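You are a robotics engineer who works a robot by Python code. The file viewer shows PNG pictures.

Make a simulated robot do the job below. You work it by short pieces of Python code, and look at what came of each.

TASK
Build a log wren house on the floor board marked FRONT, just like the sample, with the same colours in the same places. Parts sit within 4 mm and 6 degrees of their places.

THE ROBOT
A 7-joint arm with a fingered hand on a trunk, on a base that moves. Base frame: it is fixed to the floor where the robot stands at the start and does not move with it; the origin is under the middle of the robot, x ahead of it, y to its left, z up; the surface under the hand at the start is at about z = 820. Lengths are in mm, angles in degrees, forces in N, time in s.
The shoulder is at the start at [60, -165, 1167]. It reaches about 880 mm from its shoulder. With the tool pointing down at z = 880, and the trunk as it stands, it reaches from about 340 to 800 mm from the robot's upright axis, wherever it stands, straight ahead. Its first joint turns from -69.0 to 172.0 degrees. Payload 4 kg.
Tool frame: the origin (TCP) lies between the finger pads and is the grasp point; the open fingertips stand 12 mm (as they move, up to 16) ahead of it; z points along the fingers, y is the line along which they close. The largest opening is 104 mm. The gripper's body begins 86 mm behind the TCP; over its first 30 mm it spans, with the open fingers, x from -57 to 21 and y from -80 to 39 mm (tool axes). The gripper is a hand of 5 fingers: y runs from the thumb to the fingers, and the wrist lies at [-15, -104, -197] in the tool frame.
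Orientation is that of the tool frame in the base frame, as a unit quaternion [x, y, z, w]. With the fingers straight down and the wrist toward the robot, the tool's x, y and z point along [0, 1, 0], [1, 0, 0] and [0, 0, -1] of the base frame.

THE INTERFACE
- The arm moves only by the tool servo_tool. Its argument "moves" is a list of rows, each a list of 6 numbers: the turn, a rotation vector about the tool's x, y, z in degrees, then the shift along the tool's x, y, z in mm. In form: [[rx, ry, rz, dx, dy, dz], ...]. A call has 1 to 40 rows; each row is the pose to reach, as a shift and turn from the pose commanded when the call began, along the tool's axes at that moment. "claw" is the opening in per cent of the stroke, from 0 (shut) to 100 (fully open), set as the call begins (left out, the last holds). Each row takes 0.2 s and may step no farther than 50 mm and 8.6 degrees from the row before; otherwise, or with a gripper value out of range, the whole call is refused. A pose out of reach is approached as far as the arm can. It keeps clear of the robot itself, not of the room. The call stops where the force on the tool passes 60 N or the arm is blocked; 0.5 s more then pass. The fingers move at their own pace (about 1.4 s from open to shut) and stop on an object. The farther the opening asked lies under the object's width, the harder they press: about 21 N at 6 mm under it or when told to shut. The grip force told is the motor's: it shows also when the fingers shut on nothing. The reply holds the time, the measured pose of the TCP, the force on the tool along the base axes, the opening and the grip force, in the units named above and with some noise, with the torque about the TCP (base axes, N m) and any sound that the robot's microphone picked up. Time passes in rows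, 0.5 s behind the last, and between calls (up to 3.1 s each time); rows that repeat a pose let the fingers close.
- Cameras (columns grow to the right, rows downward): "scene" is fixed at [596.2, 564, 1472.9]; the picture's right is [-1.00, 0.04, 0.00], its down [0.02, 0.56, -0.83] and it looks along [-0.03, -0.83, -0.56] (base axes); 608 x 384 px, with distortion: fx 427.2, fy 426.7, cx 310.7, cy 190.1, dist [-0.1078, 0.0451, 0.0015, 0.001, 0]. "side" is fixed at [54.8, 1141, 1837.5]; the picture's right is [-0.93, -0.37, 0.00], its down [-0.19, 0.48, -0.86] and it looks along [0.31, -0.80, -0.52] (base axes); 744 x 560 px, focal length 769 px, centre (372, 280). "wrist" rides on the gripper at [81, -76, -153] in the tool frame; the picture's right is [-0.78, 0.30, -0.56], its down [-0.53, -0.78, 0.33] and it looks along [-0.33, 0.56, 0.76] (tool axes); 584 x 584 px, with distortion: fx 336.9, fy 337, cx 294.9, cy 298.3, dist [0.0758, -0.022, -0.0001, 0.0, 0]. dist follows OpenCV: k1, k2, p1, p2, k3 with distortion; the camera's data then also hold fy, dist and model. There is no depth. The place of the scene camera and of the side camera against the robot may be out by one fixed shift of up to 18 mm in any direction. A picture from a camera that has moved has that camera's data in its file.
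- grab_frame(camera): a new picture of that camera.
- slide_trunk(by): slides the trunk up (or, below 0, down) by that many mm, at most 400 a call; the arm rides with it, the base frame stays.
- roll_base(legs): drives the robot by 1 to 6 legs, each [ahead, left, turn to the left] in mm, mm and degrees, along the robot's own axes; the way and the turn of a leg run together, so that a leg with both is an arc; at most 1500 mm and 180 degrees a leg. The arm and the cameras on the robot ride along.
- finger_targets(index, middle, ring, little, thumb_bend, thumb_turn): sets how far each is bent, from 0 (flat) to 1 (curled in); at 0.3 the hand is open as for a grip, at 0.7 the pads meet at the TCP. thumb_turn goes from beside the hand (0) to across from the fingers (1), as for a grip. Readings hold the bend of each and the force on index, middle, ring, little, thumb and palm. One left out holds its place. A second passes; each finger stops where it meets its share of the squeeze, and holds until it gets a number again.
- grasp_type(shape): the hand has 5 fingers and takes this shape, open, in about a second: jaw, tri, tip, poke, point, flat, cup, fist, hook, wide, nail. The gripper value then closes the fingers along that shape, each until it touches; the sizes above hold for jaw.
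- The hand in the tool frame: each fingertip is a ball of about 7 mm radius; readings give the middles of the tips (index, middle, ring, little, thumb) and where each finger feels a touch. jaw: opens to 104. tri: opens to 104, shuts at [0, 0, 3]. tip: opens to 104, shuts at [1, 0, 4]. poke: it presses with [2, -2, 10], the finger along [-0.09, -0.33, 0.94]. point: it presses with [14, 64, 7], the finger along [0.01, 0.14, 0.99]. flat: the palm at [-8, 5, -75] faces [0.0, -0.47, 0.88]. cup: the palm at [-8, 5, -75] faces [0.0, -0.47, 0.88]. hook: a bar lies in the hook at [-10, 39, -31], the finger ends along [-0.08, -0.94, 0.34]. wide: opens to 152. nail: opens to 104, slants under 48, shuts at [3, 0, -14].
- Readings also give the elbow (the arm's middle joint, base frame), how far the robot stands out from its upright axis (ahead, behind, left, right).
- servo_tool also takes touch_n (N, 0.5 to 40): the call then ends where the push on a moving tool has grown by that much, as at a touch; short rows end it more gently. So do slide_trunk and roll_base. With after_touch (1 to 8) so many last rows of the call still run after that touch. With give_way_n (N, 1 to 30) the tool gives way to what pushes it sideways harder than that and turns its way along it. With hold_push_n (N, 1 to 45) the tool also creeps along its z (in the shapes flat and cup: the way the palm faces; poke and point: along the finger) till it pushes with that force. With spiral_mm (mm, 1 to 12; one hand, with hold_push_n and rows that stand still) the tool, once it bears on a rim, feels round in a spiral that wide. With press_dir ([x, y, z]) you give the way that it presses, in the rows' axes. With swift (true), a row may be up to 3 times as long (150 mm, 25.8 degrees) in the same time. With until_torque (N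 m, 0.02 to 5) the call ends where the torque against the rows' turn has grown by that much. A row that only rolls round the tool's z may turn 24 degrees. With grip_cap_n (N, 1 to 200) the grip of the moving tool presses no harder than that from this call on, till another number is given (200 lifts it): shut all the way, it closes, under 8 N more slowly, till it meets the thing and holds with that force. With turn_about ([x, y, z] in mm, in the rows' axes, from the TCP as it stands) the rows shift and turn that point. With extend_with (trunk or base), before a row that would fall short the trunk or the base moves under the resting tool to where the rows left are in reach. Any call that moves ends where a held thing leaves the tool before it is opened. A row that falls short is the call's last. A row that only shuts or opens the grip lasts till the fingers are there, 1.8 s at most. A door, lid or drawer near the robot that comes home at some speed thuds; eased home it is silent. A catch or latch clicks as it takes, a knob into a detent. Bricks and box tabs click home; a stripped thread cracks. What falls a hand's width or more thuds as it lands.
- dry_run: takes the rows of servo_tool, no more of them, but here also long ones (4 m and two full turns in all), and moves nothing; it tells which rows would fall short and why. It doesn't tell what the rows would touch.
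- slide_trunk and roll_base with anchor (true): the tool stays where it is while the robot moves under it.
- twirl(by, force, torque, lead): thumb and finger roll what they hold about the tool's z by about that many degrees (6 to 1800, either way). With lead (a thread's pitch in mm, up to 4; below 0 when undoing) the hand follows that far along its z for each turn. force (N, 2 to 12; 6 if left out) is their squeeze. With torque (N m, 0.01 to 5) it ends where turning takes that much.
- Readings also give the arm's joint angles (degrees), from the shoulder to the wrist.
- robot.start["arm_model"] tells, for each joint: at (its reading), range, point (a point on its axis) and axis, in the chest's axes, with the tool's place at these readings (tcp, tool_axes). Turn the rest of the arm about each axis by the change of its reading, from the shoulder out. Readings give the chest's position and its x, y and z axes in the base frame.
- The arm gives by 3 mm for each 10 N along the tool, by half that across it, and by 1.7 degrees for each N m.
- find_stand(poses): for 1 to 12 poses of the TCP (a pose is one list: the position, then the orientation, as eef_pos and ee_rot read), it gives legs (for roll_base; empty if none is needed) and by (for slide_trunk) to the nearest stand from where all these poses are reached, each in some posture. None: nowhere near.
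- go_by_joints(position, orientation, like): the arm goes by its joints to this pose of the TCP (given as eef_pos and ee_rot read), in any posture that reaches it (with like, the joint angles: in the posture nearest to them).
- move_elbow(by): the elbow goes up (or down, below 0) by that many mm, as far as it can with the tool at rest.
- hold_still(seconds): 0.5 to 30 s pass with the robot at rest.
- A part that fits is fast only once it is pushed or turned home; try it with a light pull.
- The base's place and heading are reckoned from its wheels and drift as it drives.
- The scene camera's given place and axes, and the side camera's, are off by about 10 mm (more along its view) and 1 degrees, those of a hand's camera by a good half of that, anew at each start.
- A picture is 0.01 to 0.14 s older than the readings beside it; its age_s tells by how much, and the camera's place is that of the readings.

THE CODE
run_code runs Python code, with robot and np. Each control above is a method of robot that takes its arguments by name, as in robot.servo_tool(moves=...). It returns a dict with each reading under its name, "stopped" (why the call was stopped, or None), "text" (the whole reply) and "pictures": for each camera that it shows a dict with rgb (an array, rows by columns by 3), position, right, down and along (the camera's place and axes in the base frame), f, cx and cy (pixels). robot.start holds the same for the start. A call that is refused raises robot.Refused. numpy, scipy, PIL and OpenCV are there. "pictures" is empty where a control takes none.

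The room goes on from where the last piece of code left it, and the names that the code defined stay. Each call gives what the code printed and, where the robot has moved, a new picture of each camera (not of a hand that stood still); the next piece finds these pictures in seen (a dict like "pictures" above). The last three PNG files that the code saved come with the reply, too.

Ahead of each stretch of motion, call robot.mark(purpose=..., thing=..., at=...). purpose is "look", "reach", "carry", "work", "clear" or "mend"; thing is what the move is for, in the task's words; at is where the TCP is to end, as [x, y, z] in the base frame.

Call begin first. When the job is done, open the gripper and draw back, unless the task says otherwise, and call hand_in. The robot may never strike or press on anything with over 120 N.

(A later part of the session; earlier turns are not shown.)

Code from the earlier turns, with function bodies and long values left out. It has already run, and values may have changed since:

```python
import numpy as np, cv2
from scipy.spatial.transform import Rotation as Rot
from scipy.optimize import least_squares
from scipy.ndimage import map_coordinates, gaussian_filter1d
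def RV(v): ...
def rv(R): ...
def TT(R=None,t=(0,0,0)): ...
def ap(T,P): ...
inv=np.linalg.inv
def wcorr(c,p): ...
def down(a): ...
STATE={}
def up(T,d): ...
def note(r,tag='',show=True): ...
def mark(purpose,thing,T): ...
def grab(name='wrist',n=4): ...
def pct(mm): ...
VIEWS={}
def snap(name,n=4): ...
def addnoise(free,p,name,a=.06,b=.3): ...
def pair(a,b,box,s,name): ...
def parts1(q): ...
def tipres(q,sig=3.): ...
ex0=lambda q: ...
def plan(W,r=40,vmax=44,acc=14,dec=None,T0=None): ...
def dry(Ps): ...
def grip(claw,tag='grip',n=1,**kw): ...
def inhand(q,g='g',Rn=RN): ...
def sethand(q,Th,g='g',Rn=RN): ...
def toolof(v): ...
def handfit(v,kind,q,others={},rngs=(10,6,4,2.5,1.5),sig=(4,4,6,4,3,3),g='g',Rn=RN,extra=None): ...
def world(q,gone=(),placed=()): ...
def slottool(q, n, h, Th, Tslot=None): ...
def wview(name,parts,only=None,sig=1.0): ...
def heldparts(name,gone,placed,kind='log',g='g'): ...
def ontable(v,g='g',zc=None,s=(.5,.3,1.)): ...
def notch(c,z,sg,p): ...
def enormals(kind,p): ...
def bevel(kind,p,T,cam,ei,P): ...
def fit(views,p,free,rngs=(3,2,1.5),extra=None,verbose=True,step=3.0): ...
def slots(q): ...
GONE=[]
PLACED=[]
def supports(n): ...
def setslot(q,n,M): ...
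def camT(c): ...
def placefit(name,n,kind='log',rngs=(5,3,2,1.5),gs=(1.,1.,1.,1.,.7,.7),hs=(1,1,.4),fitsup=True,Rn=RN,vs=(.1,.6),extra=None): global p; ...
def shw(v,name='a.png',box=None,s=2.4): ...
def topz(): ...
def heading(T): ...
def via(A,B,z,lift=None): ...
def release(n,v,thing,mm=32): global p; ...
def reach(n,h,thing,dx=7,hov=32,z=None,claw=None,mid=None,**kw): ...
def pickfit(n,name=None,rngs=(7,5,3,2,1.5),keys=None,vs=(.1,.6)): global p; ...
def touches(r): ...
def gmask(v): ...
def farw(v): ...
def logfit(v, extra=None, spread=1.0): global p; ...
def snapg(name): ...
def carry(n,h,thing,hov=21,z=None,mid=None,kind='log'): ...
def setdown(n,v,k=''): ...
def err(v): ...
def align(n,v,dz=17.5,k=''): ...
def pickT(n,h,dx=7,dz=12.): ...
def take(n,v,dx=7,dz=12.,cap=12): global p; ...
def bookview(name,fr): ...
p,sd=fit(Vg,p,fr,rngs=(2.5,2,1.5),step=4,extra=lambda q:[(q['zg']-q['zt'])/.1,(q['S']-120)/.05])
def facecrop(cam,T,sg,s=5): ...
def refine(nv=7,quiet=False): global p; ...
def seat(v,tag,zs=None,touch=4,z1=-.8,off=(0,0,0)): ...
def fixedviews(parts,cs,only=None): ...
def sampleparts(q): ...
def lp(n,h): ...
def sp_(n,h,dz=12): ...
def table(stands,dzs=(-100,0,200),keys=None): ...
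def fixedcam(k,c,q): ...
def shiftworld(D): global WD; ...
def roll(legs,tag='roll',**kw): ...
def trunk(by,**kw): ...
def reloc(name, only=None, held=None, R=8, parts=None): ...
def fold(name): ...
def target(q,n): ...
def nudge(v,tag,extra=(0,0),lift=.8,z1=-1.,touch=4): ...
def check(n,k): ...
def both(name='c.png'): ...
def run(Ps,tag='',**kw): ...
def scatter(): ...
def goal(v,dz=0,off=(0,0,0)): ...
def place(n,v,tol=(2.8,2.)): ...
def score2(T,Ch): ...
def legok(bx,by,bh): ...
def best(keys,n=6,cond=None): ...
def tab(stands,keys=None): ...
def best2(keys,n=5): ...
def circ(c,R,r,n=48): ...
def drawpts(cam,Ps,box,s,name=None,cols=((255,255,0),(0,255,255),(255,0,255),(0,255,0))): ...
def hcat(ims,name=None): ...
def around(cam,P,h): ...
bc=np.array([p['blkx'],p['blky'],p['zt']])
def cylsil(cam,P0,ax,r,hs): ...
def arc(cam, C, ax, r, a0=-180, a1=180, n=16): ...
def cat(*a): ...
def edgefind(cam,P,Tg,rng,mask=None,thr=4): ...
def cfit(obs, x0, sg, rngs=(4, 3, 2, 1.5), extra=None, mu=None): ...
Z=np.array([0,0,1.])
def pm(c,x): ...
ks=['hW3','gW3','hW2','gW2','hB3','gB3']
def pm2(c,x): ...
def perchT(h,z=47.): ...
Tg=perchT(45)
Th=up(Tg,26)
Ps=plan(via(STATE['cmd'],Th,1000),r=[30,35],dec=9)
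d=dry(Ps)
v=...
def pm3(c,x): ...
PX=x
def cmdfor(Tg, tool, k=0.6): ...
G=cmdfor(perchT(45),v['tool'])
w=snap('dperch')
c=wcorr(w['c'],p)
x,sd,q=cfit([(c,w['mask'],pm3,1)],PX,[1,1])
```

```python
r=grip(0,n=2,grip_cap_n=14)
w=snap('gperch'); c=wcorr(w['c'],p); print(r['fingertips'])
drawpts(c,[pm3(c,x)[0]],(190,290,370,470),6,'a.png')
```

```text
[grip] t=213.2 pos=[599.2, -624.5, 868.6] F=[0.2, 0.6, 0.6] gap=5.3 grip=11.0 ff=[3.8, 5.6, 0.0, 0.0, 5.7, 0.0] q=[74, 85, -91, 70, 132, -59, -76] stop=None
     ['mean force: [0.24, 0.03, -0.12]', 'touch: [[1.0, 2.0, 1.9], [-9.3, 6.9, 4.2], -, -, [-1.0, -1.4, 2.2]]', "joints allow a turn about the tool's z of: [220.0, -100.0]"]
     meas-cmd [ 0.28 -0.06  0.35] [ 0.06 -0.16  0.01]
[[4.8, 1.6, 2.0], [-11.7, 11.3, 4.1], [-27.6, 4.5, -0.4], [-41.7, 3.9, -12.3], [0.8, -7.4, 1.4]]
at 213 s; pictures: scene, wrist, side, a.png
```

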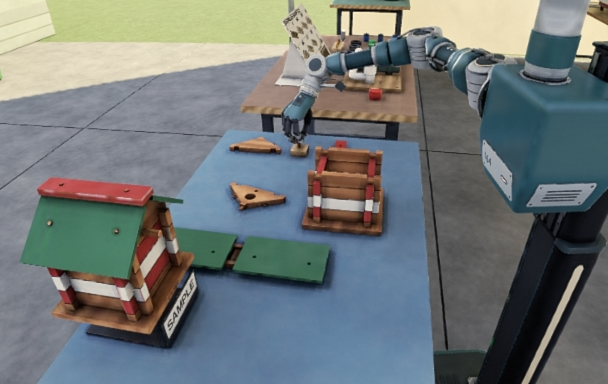

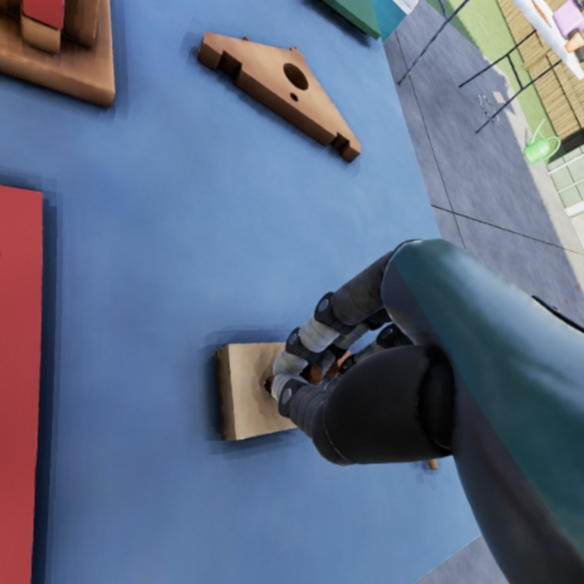

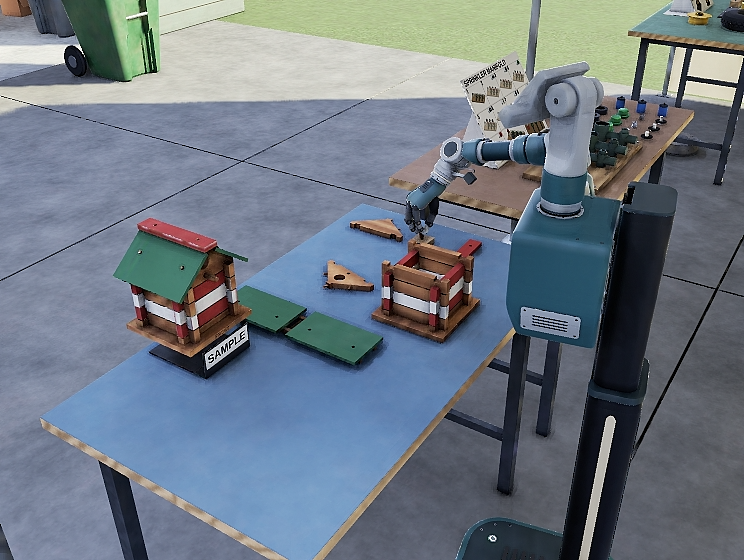

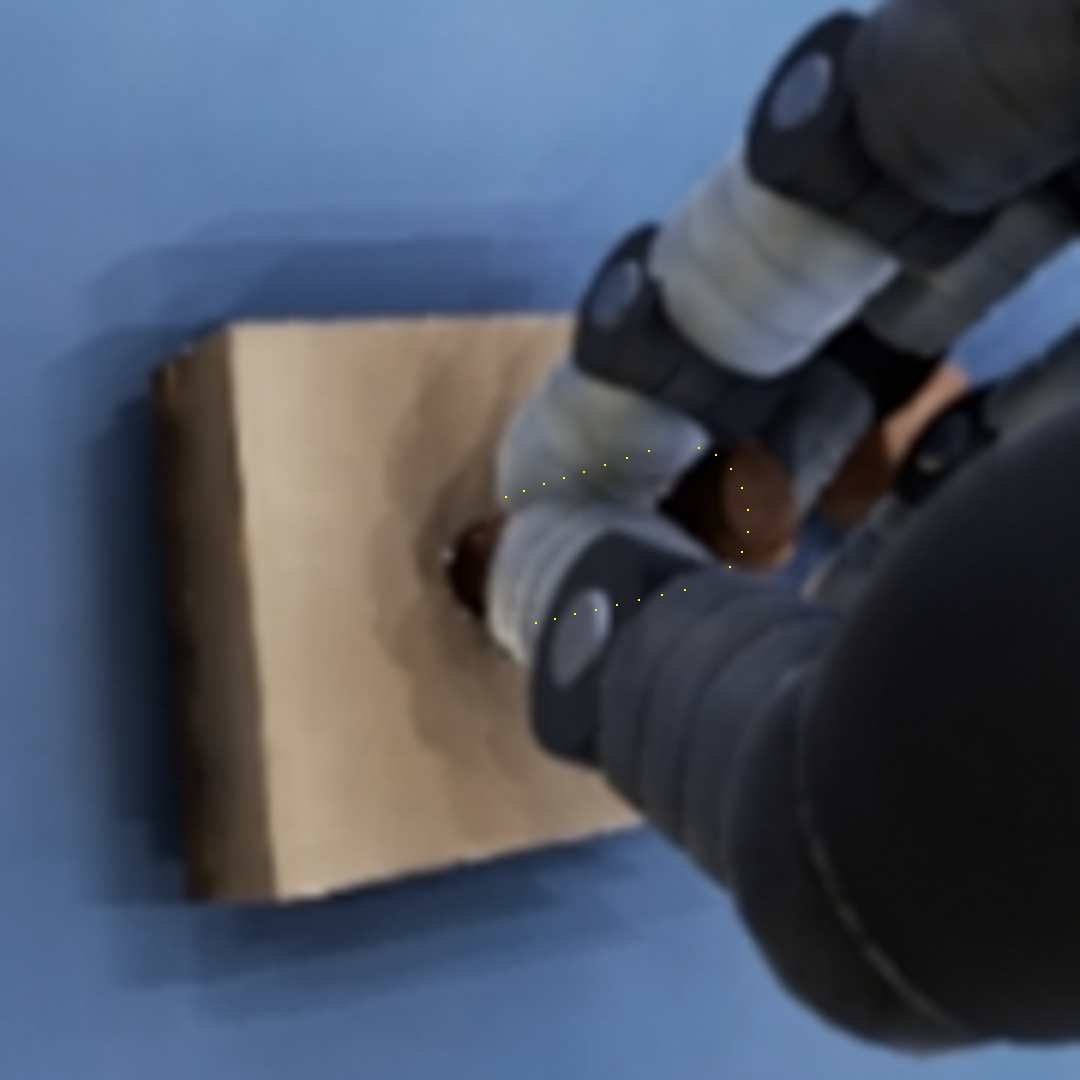

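```python
Th=up(STATE['cmd'],27); mark('mend','perch',Th)
grip(pct(32),'open',2)
run(plan([Th],acc=12),'rise')
r=note(robot.grasp_type(shape='tip'),'tip'); print(r['fingertips'],r['bend'],r['finger_gap'])
v=pickfit('blk','hperch2'); shw(v,'a.png',(150,200,450,540),3.3)
```

```text
[open] t=214.9 pos=[599.2, -624.4, 868.6] F=[0.5, -0.3, 0.2] gap=33.2 grip=0.0 ff=[0.0, 0.1, 0.1, 0.0, 0.0, 0.2] q=[74, 85, -91, 70, 132, -59, -76] stop=None
     ['mean force: [0.08, 0.12, 0.0]', "joints allow a turn about the tool's z of: [220.0, -100.0]"]
     meas-cmd [0.28 0.04 0.35] [ 0.06 -0.16  0.01]
[rise] t=216.0 pos=[599.7, -626.0, 893.9] F=[0.0, 0.9, 0.4] gap=33.2 grip=0.1 ff=[0.0, 0.0, 0.0, 0.0, 0.0, 0.0] q=[76, 86, -88, 72, 129, -62, -73] stop=None
     ["joints allow a turn about the tool's z of: [230.0, -100.0]"]
     meas-cmd [ 0.78 -1.56 -1.35] [ 0.13 -0.31  0.01]
[tip] t=216.9 pos=[599.6, -624.1, 895.2] F=[-0.3, -0.4, 0.2] gap=99.1 grip=0.0 ff=[0.1, 0.0, 0.0, 0.1, 0.0, 0.0] q=[76, 86, -88, 72, 129, -62, -73] stop=None
[[1.5, 58.3, 2.4], [-9.5, -3.8, -43.0], [-23.8, -7.2, -53.5], [-36.2, -9.0, -56.9], [0.4, -59.1, 2.7]] [0.31, 0.91, 0.93, 0.93, 0.34, 0.97] 99.1
 fit hperch2: med 0.18; blk moved by [ 1.03 -0.23  1.15] inliers 152 / 162 house [ 490.15 -320.09  -11.23] view [-0.03  0.01  0.   -0.24 -0.06  0.47]
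at 217 s; pictures: scene, wrist, side, a.png
```

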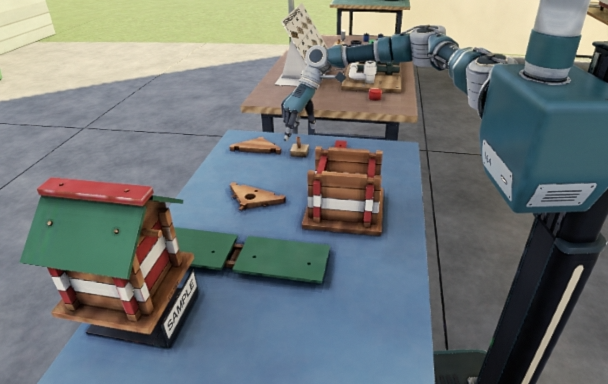

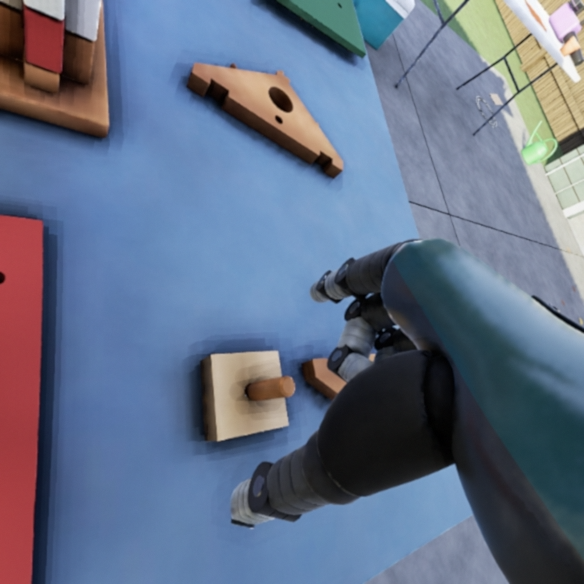

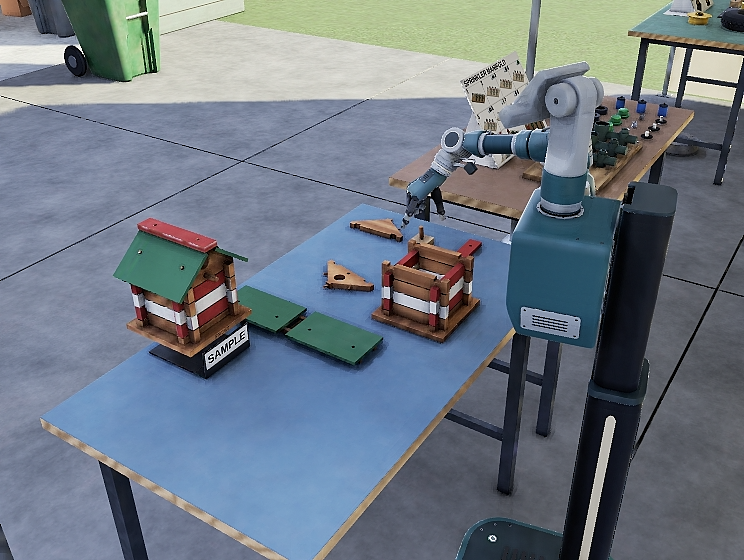

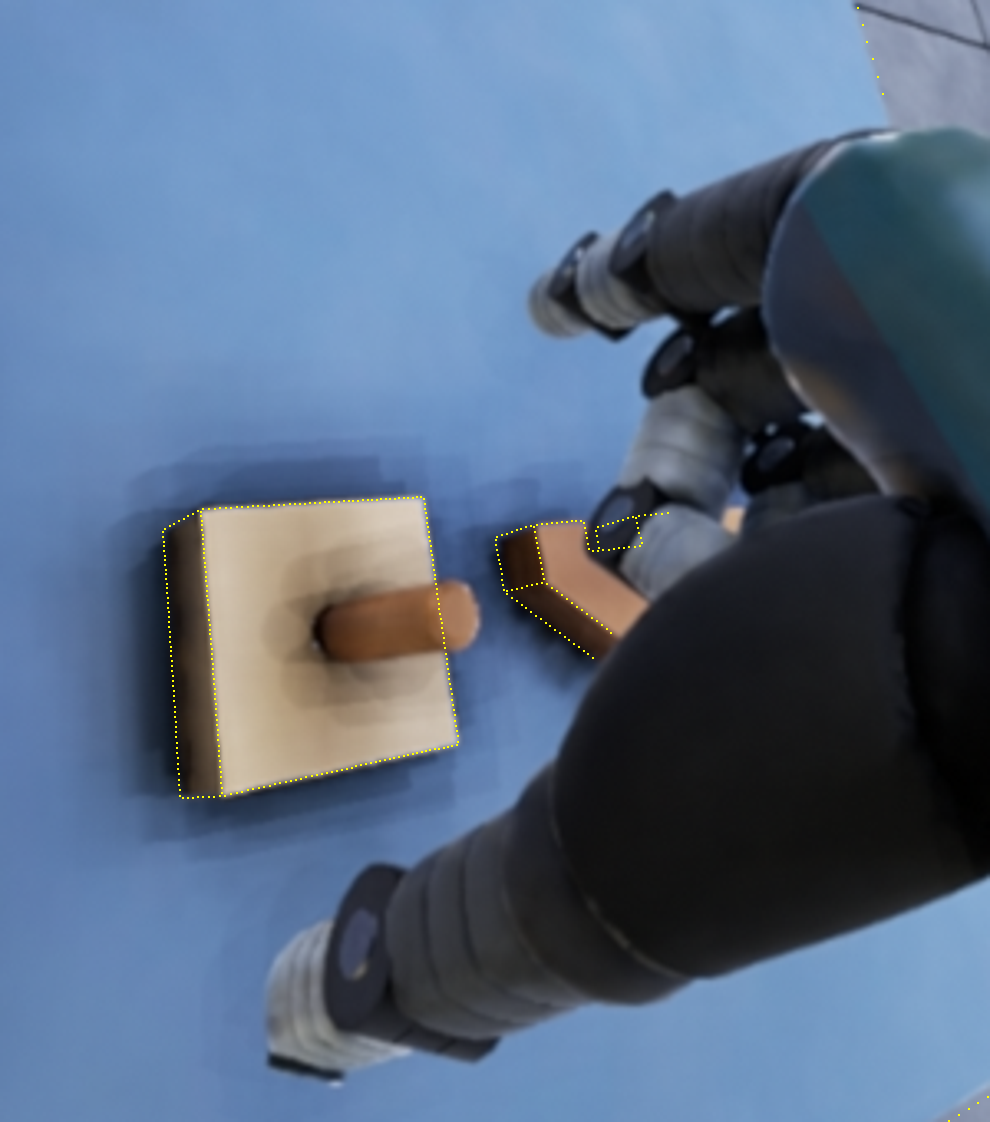

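```python
def paxis(x):
    ax=np.array([x[2],x[3],33.]); ax/=np.linalg.norm(ax); return np.array([x[0],x[1],p['zt']+22]),ax
def pm4(c,x):
    P0,ax=paxis(x); return cat(cylsil(c,P0,ax,5.95,np.linspace(4,30,10)),arc(c,P0+ax*33,ax,5.4,100,260,10))
def pm4f(c,x):
    P0,ax=paxis(x); return cylsil(c,P0,ax,5.95,np.linspace(4,29,8))
x4,sd,q=cfit([(v['cam'],None,pm4,1)],[p['blkx'],p['blky'],4,-1.5],[.6,.6,3,3]); print(x4,sd,q,p['blkx'],p['blky'])
P0,ax=paxis(x4); print('tilt',np.degrees(np.arccos(ax[2])),'in tool',ax@STATE['T'][:3,:3])
cS=fixedcam('scene',grab('scene',8),p); cD=fixedcam('side',grab('side',8),p)
for c in(cS,cD): print(cfit([(c,None,pm4f,1)],x4,[2,2,3,3],rngs=(2,1.5)))
hcat([drawpts(v['cam'],[pm4(v['cam'],x4)[0]],around(v['cam'],P0+[0,0,15],36),8)]+[drawpts(c,[pm4(c,x4)[0]],around(c,P0+[0,0,15],18),16) for c in(cS,cD)],'a.png')
```

```text
[ 601.88 -627.32    5.56   -2.96] [0.57 0.35 0.89 0.54] (29, 0.2) 601.9243569764515 -626.7325218439889
tilt 10.81590629556311 in tool [-0.18  0.06 -0.98]
(array([ 602.55, -627.28,    5.  ,   -3.03]), array([1.16, 2.  , 2.11, 3.  ]), (16, 0.18))
(array([ 601.89, -627.32,    5.06,   -3.17]), array([1.22, 1.91, 2.09, 2.89]), (16, 0.14))
at 217 s; pictures: a.png
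```

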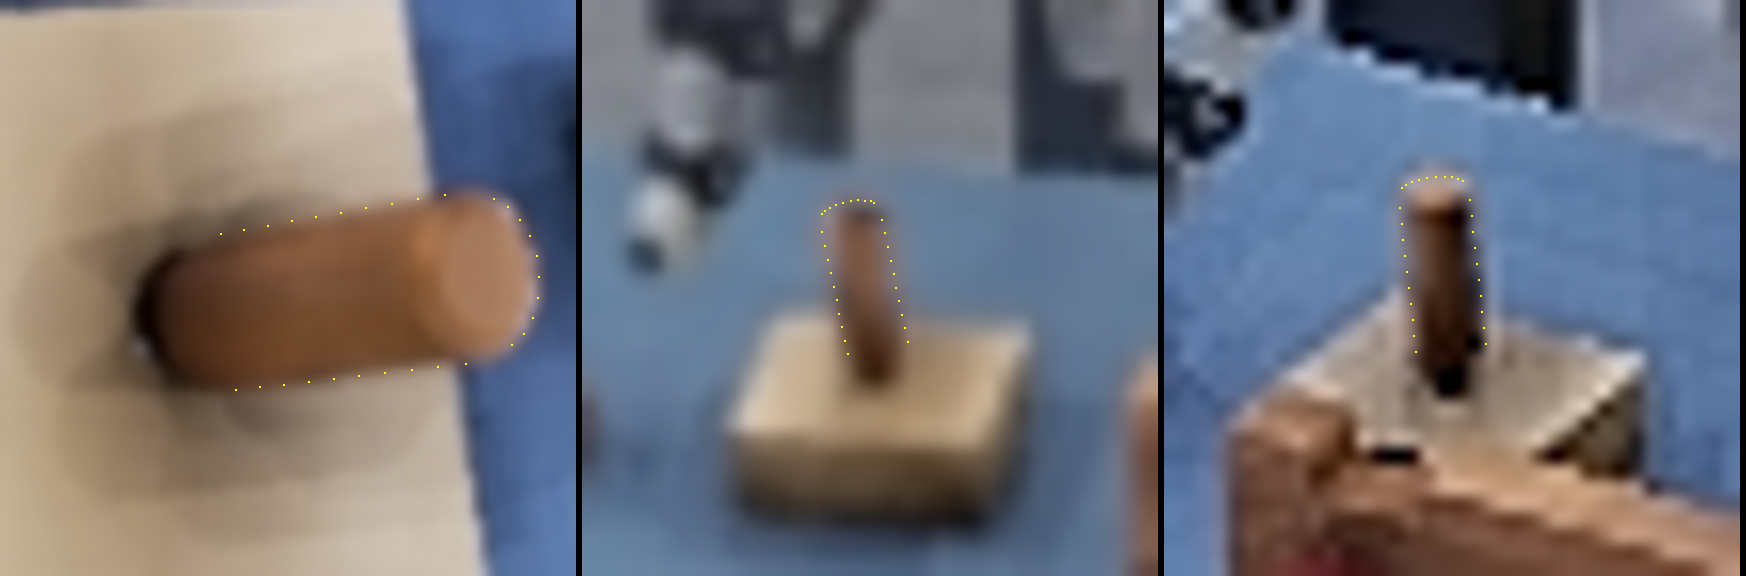

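```python
x4=np.array([602.,-627.3,5.35,-3.0]); P0,ax=paxis(x4)
Rt=Rot.align_vectors([ax],[Z])[0].as_matrix()@down(45)
Tg=TT(Rt,P0+ax*22)@TT(None,(-.8,.3,-3.5))
G=cmdfor(Tg,v['tool'],.3); mark('reach','perch',Tg)
Ps=plan([G@TT(None,(0,0,-16)),G],r=10,acc=7,vmax=18); print(len(Ps),dry(Ps)[:30])
run(Ps,'down perch',claw=pct(26))
w=snap('dperch2'); c=wcorr(w['c'],p); x5,sd,q=cfit([(c,None,pm4,1)],x4,[1,1,.4,.4]); P1,a1=paxis(x5); Ti=inv(toolof(w)); print(x5,q,'in tool',ap(Ti,P1+a1*22),a1@toolof(w)[:3,:3],STATE['r']['fingertips'])
drawpts(c,[pm4(c,x5)[0]],(190,290,370,470),6,'a.png')
```

```text
7 every row is in reach
fingerti
[down perch] t=219.0 pos=[607.4, -630.2, 868.4] F=[-0.8, 0.7, 0.3] gap=26.9 grip=0.1 ff=[0.0, 0.0, 0.0, 0.0, 0.0, 0.0] q=[74, 76, -88, 54, 131, -74, -74] stop=None
     ["joints allow a turn about the tool's z of: [210.0, -30.0]"]
     meas-cmd [ 0.18 -0.91  0.05] [ 0.03 -0.11  0.09]
[ 601.81 -627.55    5.34   -2.92] (27, 0.46) in tool [ 1.27 -0.48  3.69] [ 0. -0. -1.] [[0.6, 18.6, 4.0], [-8.9, -4.1, -46.8], [-24.6, -6.5, -55.0], [-37.3, -8.1, -62.1], [0.1, -21.0, 1.9]]
at 219 s; pictures: scene, wrist, side, a.png
```

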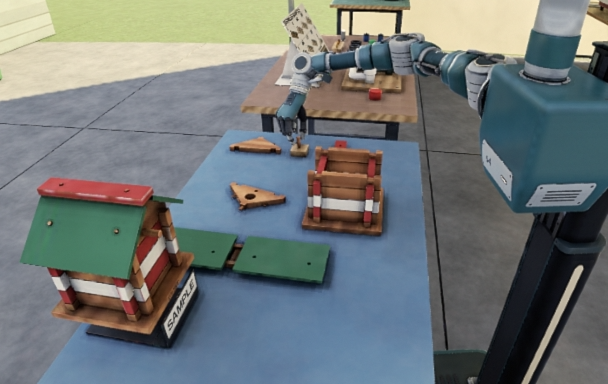

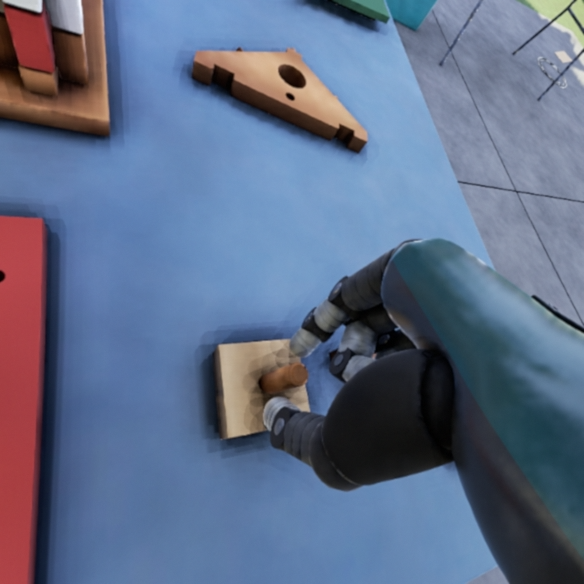

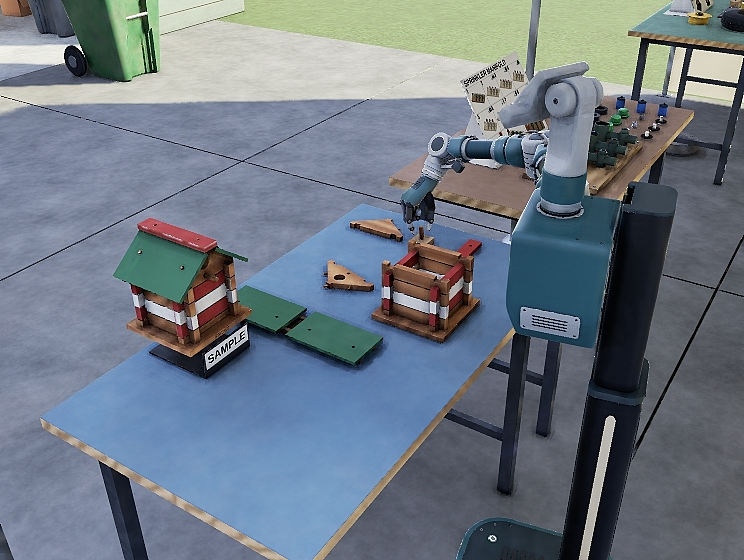

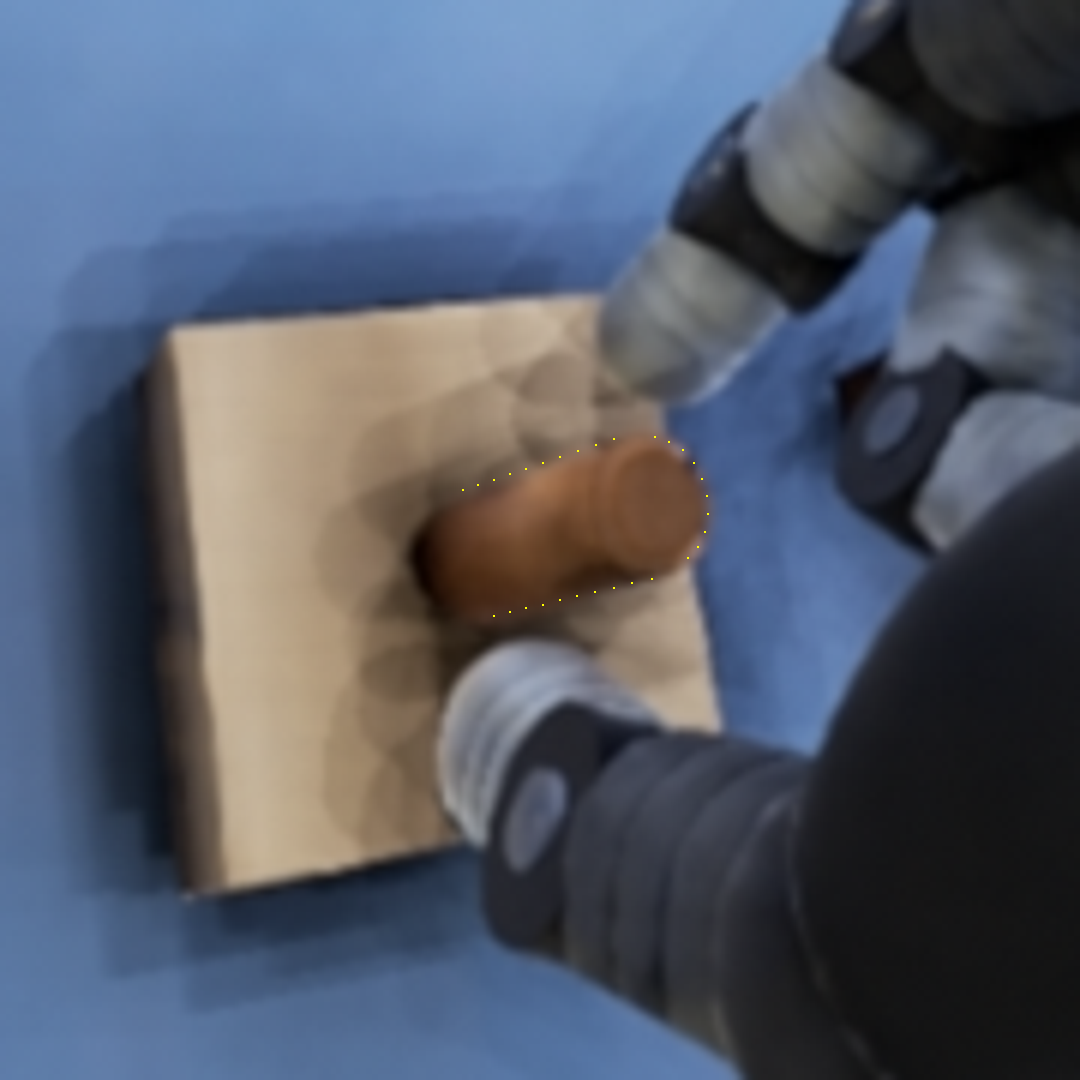

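```python
r=grip(0,n=2,grip_cap_n=12)
w=snap('gperch2'); c=wcorr(w['c'],p); print(r['fingertips'],r['bend'])
drawpts(c,[pm4(c,x5)[0]],(190,290,370,470),6,'a.png')
```

```text
[grip] t=220.6 pos=[607.7, -630.4, 868.4] F=[-0.5, -0.7, -0.5] gap=9.3 grip=11.7 ff=[9.5, 0.1, 0.0, 0.0, 9.3, 0.1] q=[74, 76, -88, 54, 131, -74, -74] stop=None
     ['mean force: [0.1, 0.2, 0.28]', 'touch: [[1.4, 5.9, 4.0], -, -, -, [1.1, -6.7, 3.4]]', "joints allow a turn about the tool's z of: [210.0, -30.0]"]
     meas-cmd [ 0.48 -1.11  0.05] [ 0.03 -0.11  0.09]
[[0.3, 9.6, 4.5], [-9.1, -4.4, -50.9], [-24.9, -7.1, -58.9], [-36.3, -8.1, -65.0], [-0.3, -11.0, 0.8]] [0.68, 0.96, 0.98, 0.98, 0.67, 1.0]
at 221 s; pictures: scene, wrist, side, a.png
```

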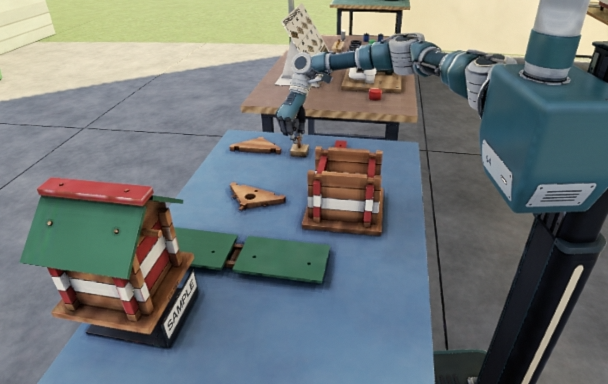

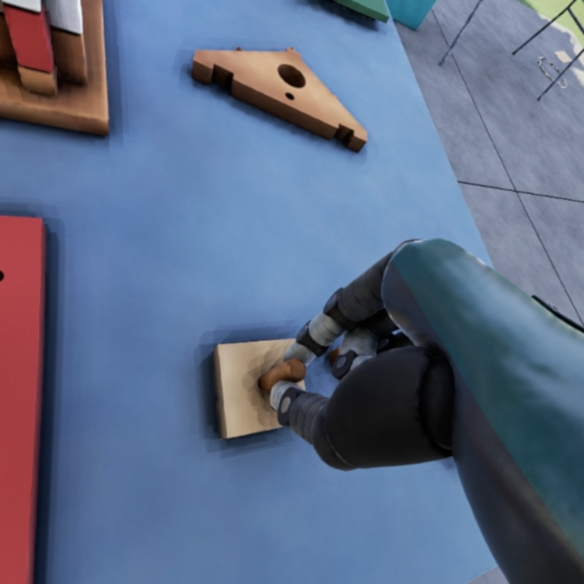

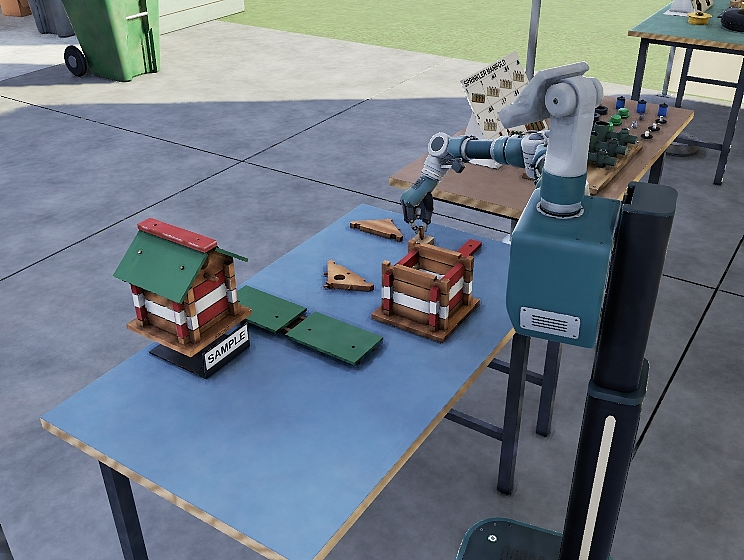

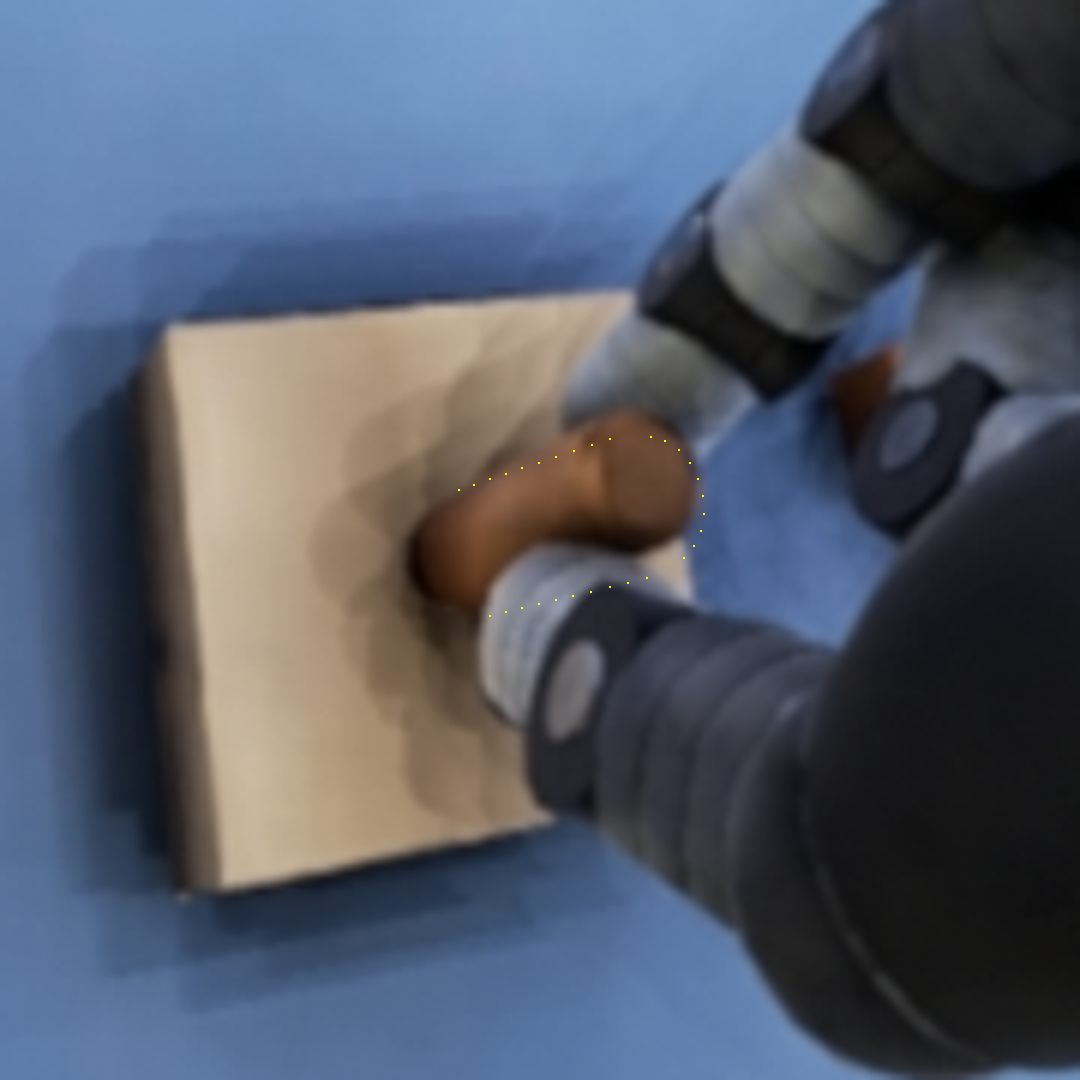

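```python
piv=P0-ax*4; C=STATE['cmd']; rr=rv(down(45)@C[:3,:3].T); print(rr)
def stage(s,dz): return TT(None,piv+[0,0,dz])@TT(RV(rr*s))@TT(None,-piv)@C
Ph=ap(world(p,GONE,PLACED)['gF'][1],(0,7.9,p['ph'])); mark('carry','perch',Ph+[0,0,26])
Ps=[stage(.3,1.5),stage(.6,5),stage(.85,11),stage(1,19),stage(1,26),stage(1,30)]
run(Ps,'lift perch')
w=snap('lperch',6); c=wcorr(w['c'],p); print(STATE['r']['fingertips'])
cS=fixedcam('scene',grab('scene',8),p); cD=fixedcam('side',grab('side',8),p); Pc=ap(STATE['T'],(0,0,20))
hcat([drawpts(c,[],(200,320,340,440),5)]+[drawpts(k,[],around(k,Pc,22),13.6) for k in(cS,cD)],'a.png')
```

```text
[-5.14 -9.27  0.08]
[lift perch] t=222.2 pos=[603.0, -627.6, 897.7] F=[0.0, -0.5, -1.4] gap=9.2 grip=11.7 ff=[9.7, 0.1, 0.0, 0.1, 9.7, 0.0] q=[74, 85, -86, 70, 128, -64, -72] stop=None
     ['touch: [[1.1, 6.3, 4.3], -, -, -, [0.9, -6.5, 3.0]]', "joints allow a turn about the tool's z of: [230.0, -100.0]"]
     meas-cmd [ 0.52 -0.94 -1.31] [-0.06  0.15  0.08]
[[0.3, 9.6, 4.5], [-8.3, -2.1, -59.7], [-24.7, -3.9, -66.3], [-37.1, -4.7, -70.6], [-0.3, -11.0, 0.8]]
at 222 s; pictures: scene, wrist, side, a.png
```

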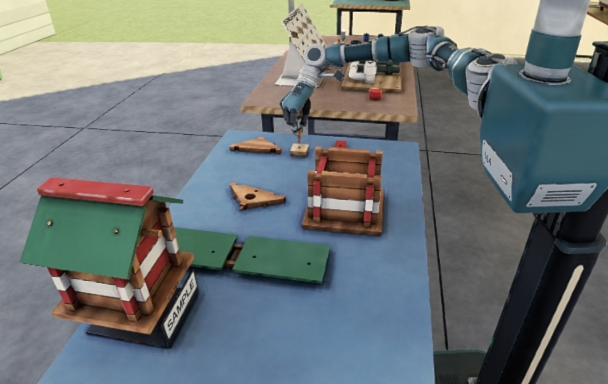

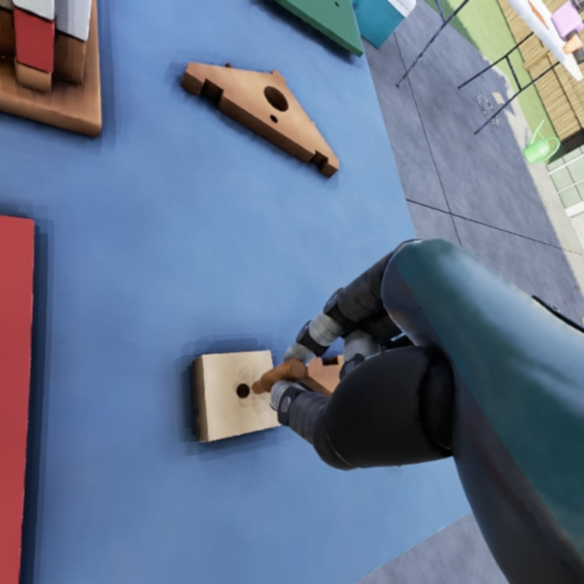

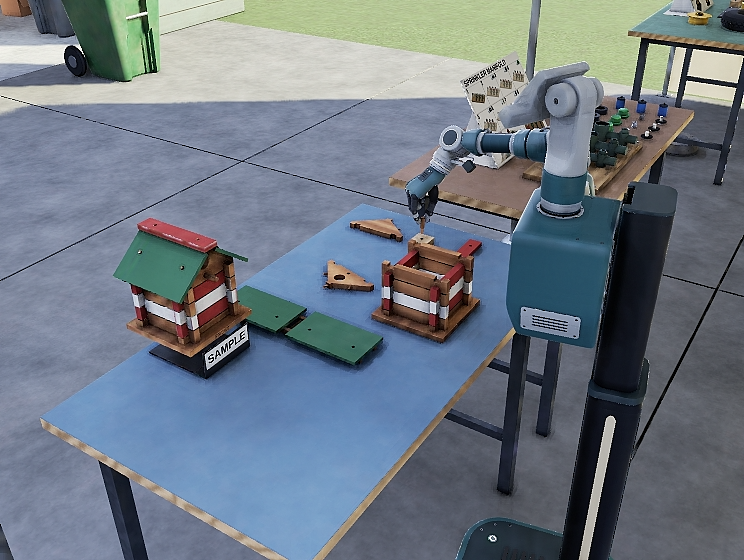

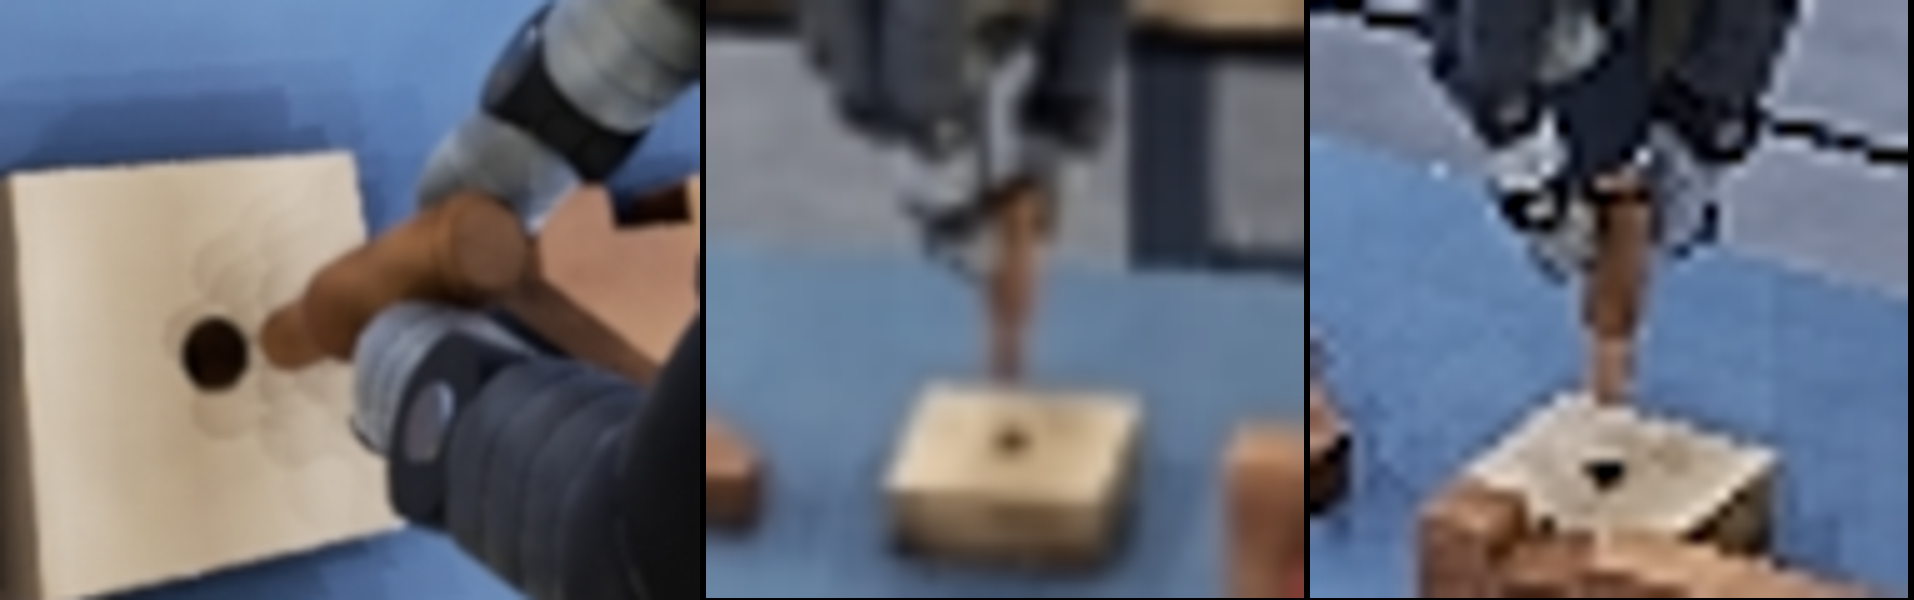

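```python
def pin(x):   # x: centre at tool z=3.5 (x,y), slopes, top z, shank length, tenon length, tenon radius
    a=np.array([x[2]/40,x[3]/40,1.]); a/=np.linalg.norm(a); top=np.array([x[0],x[1],3.5])+a*(x[4]-3.5); return top,a
def pmodel(Tool,fixed=False,off=None):
    def f(c,x):
        top,a=pin(x); top=ap(Tool,top); a=Tool[:3,:3]@a
        if off is not None: top=top+off(x)
        if fixed: return cat(cylsil(c,top,a,5.95,np.linspace(21,x[5]-2,4)),cylsil(c,top,a,x[7],x[5]+np.linspace(4,x[6]-3,4)),arc(c,top+a*(x[5]+x[6]-.3),a,x[7]-.5,-40,40,3))
        s1=cylsil(c,top,a,5.95,np.linspace(12,x[5]-1,10)); s2=cylsil(c,top,a,x[7],x[5]+np.linspace(9,x[6]-1,4))
        return cat(s1,s2,arc(c,top+a*1.,a,5.9,70,290,14),arc(c,top+a*(x[5]+x[6]-.6),a,x[7],-80,80,10),arc(c,top+a*x[5],a,5.8,-75,75,8))
    return f
def tipmask(v):
    m=np.zeros((584,584),np.uint8); cv2.circle(m,(286,396),17,1,-1); cv2.fillPoly(m,[np.array([(284,381),(300,381),(330,398),(330,440),(280,440)],np.int32)],1); return m>0
Tl=toolof(w); x0=[1.1,-.2,-2,-2,-7.3,32,16,4]
xp,sd,q=cfit([(c,tipmask(w),pmodel(Tl),1)],x0,[.4,.4,3,3,.7,2,3,.4],rngs=(5,3,2,1.5)); print(xp,sd,q)
dz=lambda i:(lambda x:np.array([x[i],0,x[i+1]]))
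xq,sd,q=cfit([(c,tipmask(w),pmodel(Tl),1),(cS,None,pmodel(Tl,True,dz(8)),.8),(cD,None,pmodel(Tl,True,dz(10)),.8)],list(xp)+[0]*4,[.4,.4,3,3,.7,2,3,.4]+[.7]*4,mu=x0+[0]*4,rngs=(2,1.5,1.5)); print(xq,sd,q)
hcat([drawpts(c,[pmodel(Tl)(c,xq)[0]],(240,345,320,410),9.2)]+[drawpts(k,[pmodel(Tl,True,dz(i))(k,xq)[0]],around(k,Pc,16),18) for k,i in((cS,8),(cD,10))],'a.png')
```

```text
[ 1.53  0.42 -1.9  -1.51 -7.73 31.21 15.37  3.85] [0.29 0.31 1.11 1.14 0.52 1.53 1.53 0.19] (45, 0.32)
[ 1.48  0.18 -1.57 -1.44 -7.67 30.9  15.29  3.82 -0.22 -0.11 -0.56 -0.11] [0.29 0.29 0.78 0.76 0.51 1.14 1.2  0.18 0.61 0.69 0.61 0.69] (85, 0.38)
at 222 s; pictures: a.png
```

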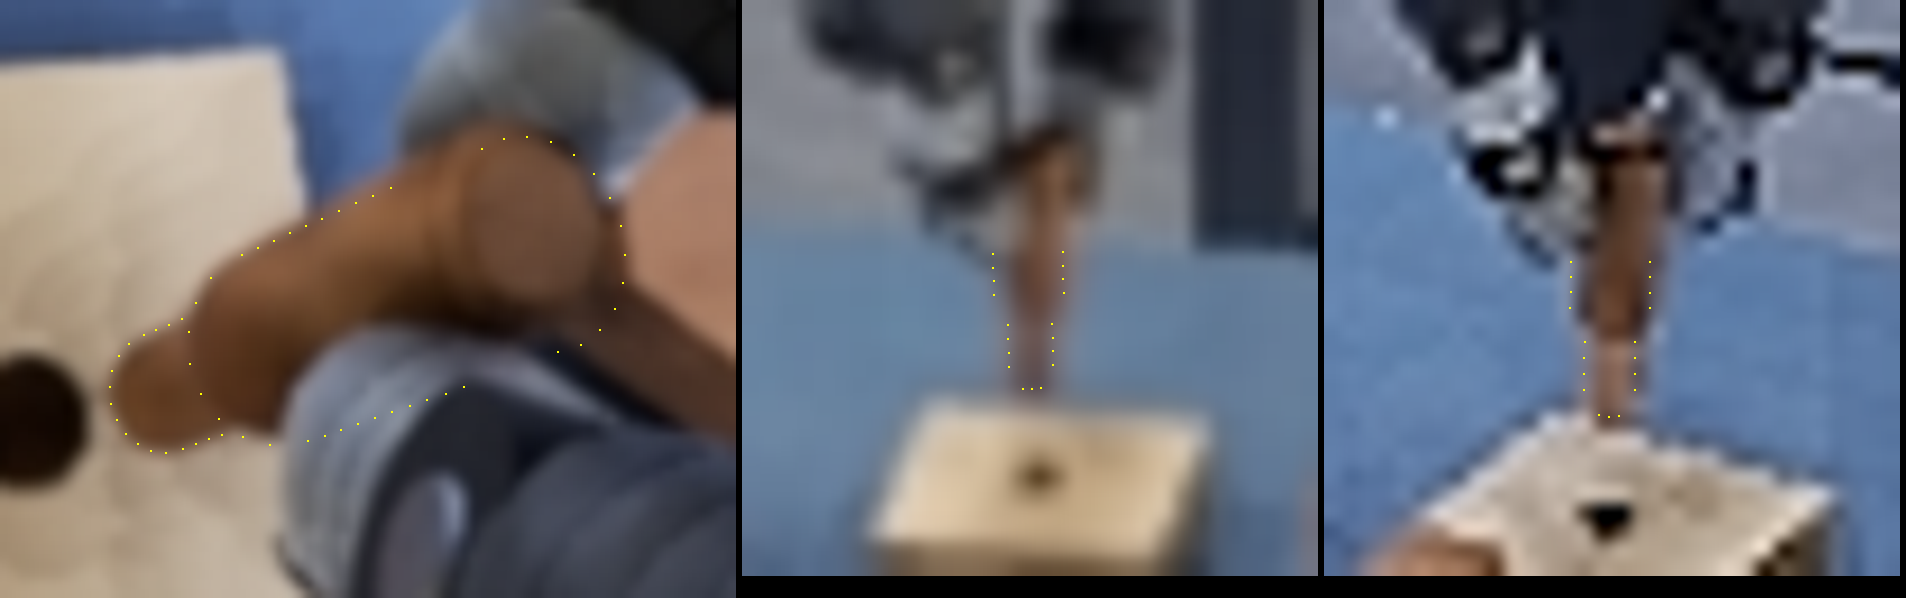

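```python
def pmodel(Tool,fixed=False,off=None):
    def f(c,x):
        top,a=pin(x); top=ap(Tool,top); a=Tool[:3,:3]@a
        if off is not None: top=top+off(x)
        if fixed: return cat(cylsil(c,top,a,5.95,np.linspace(21,x[5]-2,4)),cylsil(c,top,a,x[7],x[5]+np.linspace(4,x[6]-3,4)),arc(c,top+a*(x[5]+x[6]-.3),a,x[7]-.5,-40,40,3))
        s1=cylsil(c,top,a,5.95,np.linspace(3,x[5]-1,14)); s2=cylsil(c,top,a,x[7],x[5]+np.linspace(9,x[6]-1,4))
        return cat(s1,s2,arc(c,top,a,4.6,-180,180,20),arc(c,top+a*(x[5]+x[6]-.6),a,x[7],-80,80,10),arc(c,top+a*x[5],a,5.8,-75,75,8))
    return f
x0=[1.2,-.1,-3,-2,-7.3,32,16,4]
xq,sd,q=cfit([(c,tipmask(w),pmodel(Tl),1),(cS,None,pmodel(Tl,True,dz(8)),.8),(cD,None,pmodel(Tl,True,dz(10)),.8)],[2,.2,-3,-1.5,-7.3,31.5,16,3.9]+[0]*4,[.6,.6,3,3,.7,2,3,.4]+[.7]*4,mu=x0+[0]*4,rngs=(2,1.5,1.5)); print(xq,sd,q)
top,a=pin(xq); print('top',top,'tip',top+a*(xq[5]+xq[6]),'tilt',np.degrees(np.arccos(a[2])))
hcat([drawpts(c,[pmodel(Tl)(c,xq)[0]],(240,345,320,410),9.2)]+[drawpts(k,[pmodel(Tl,True,dz(i))(k,xq)[0]],around(k,Pc,16),18) for k,i in((cS,8),(cD,10))],'a.png')
```

```text
[ 2.15  0.65 -2.77 -1.85 -7.45 30.74 15.81  3.82 -0.26 -0.11 -0.59 -0.1 ] [0.27 0.29 0.62 0.64 0.58 1.11 1.09 0.18 0.61 0.69 0.61 0.69] (97, 0.27)
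top [ 2.91  1.15 -7.42] tip [-0.3  -0.99 38.98] tilt 4.759072934897534
at 222 s; pictures: a.png
```

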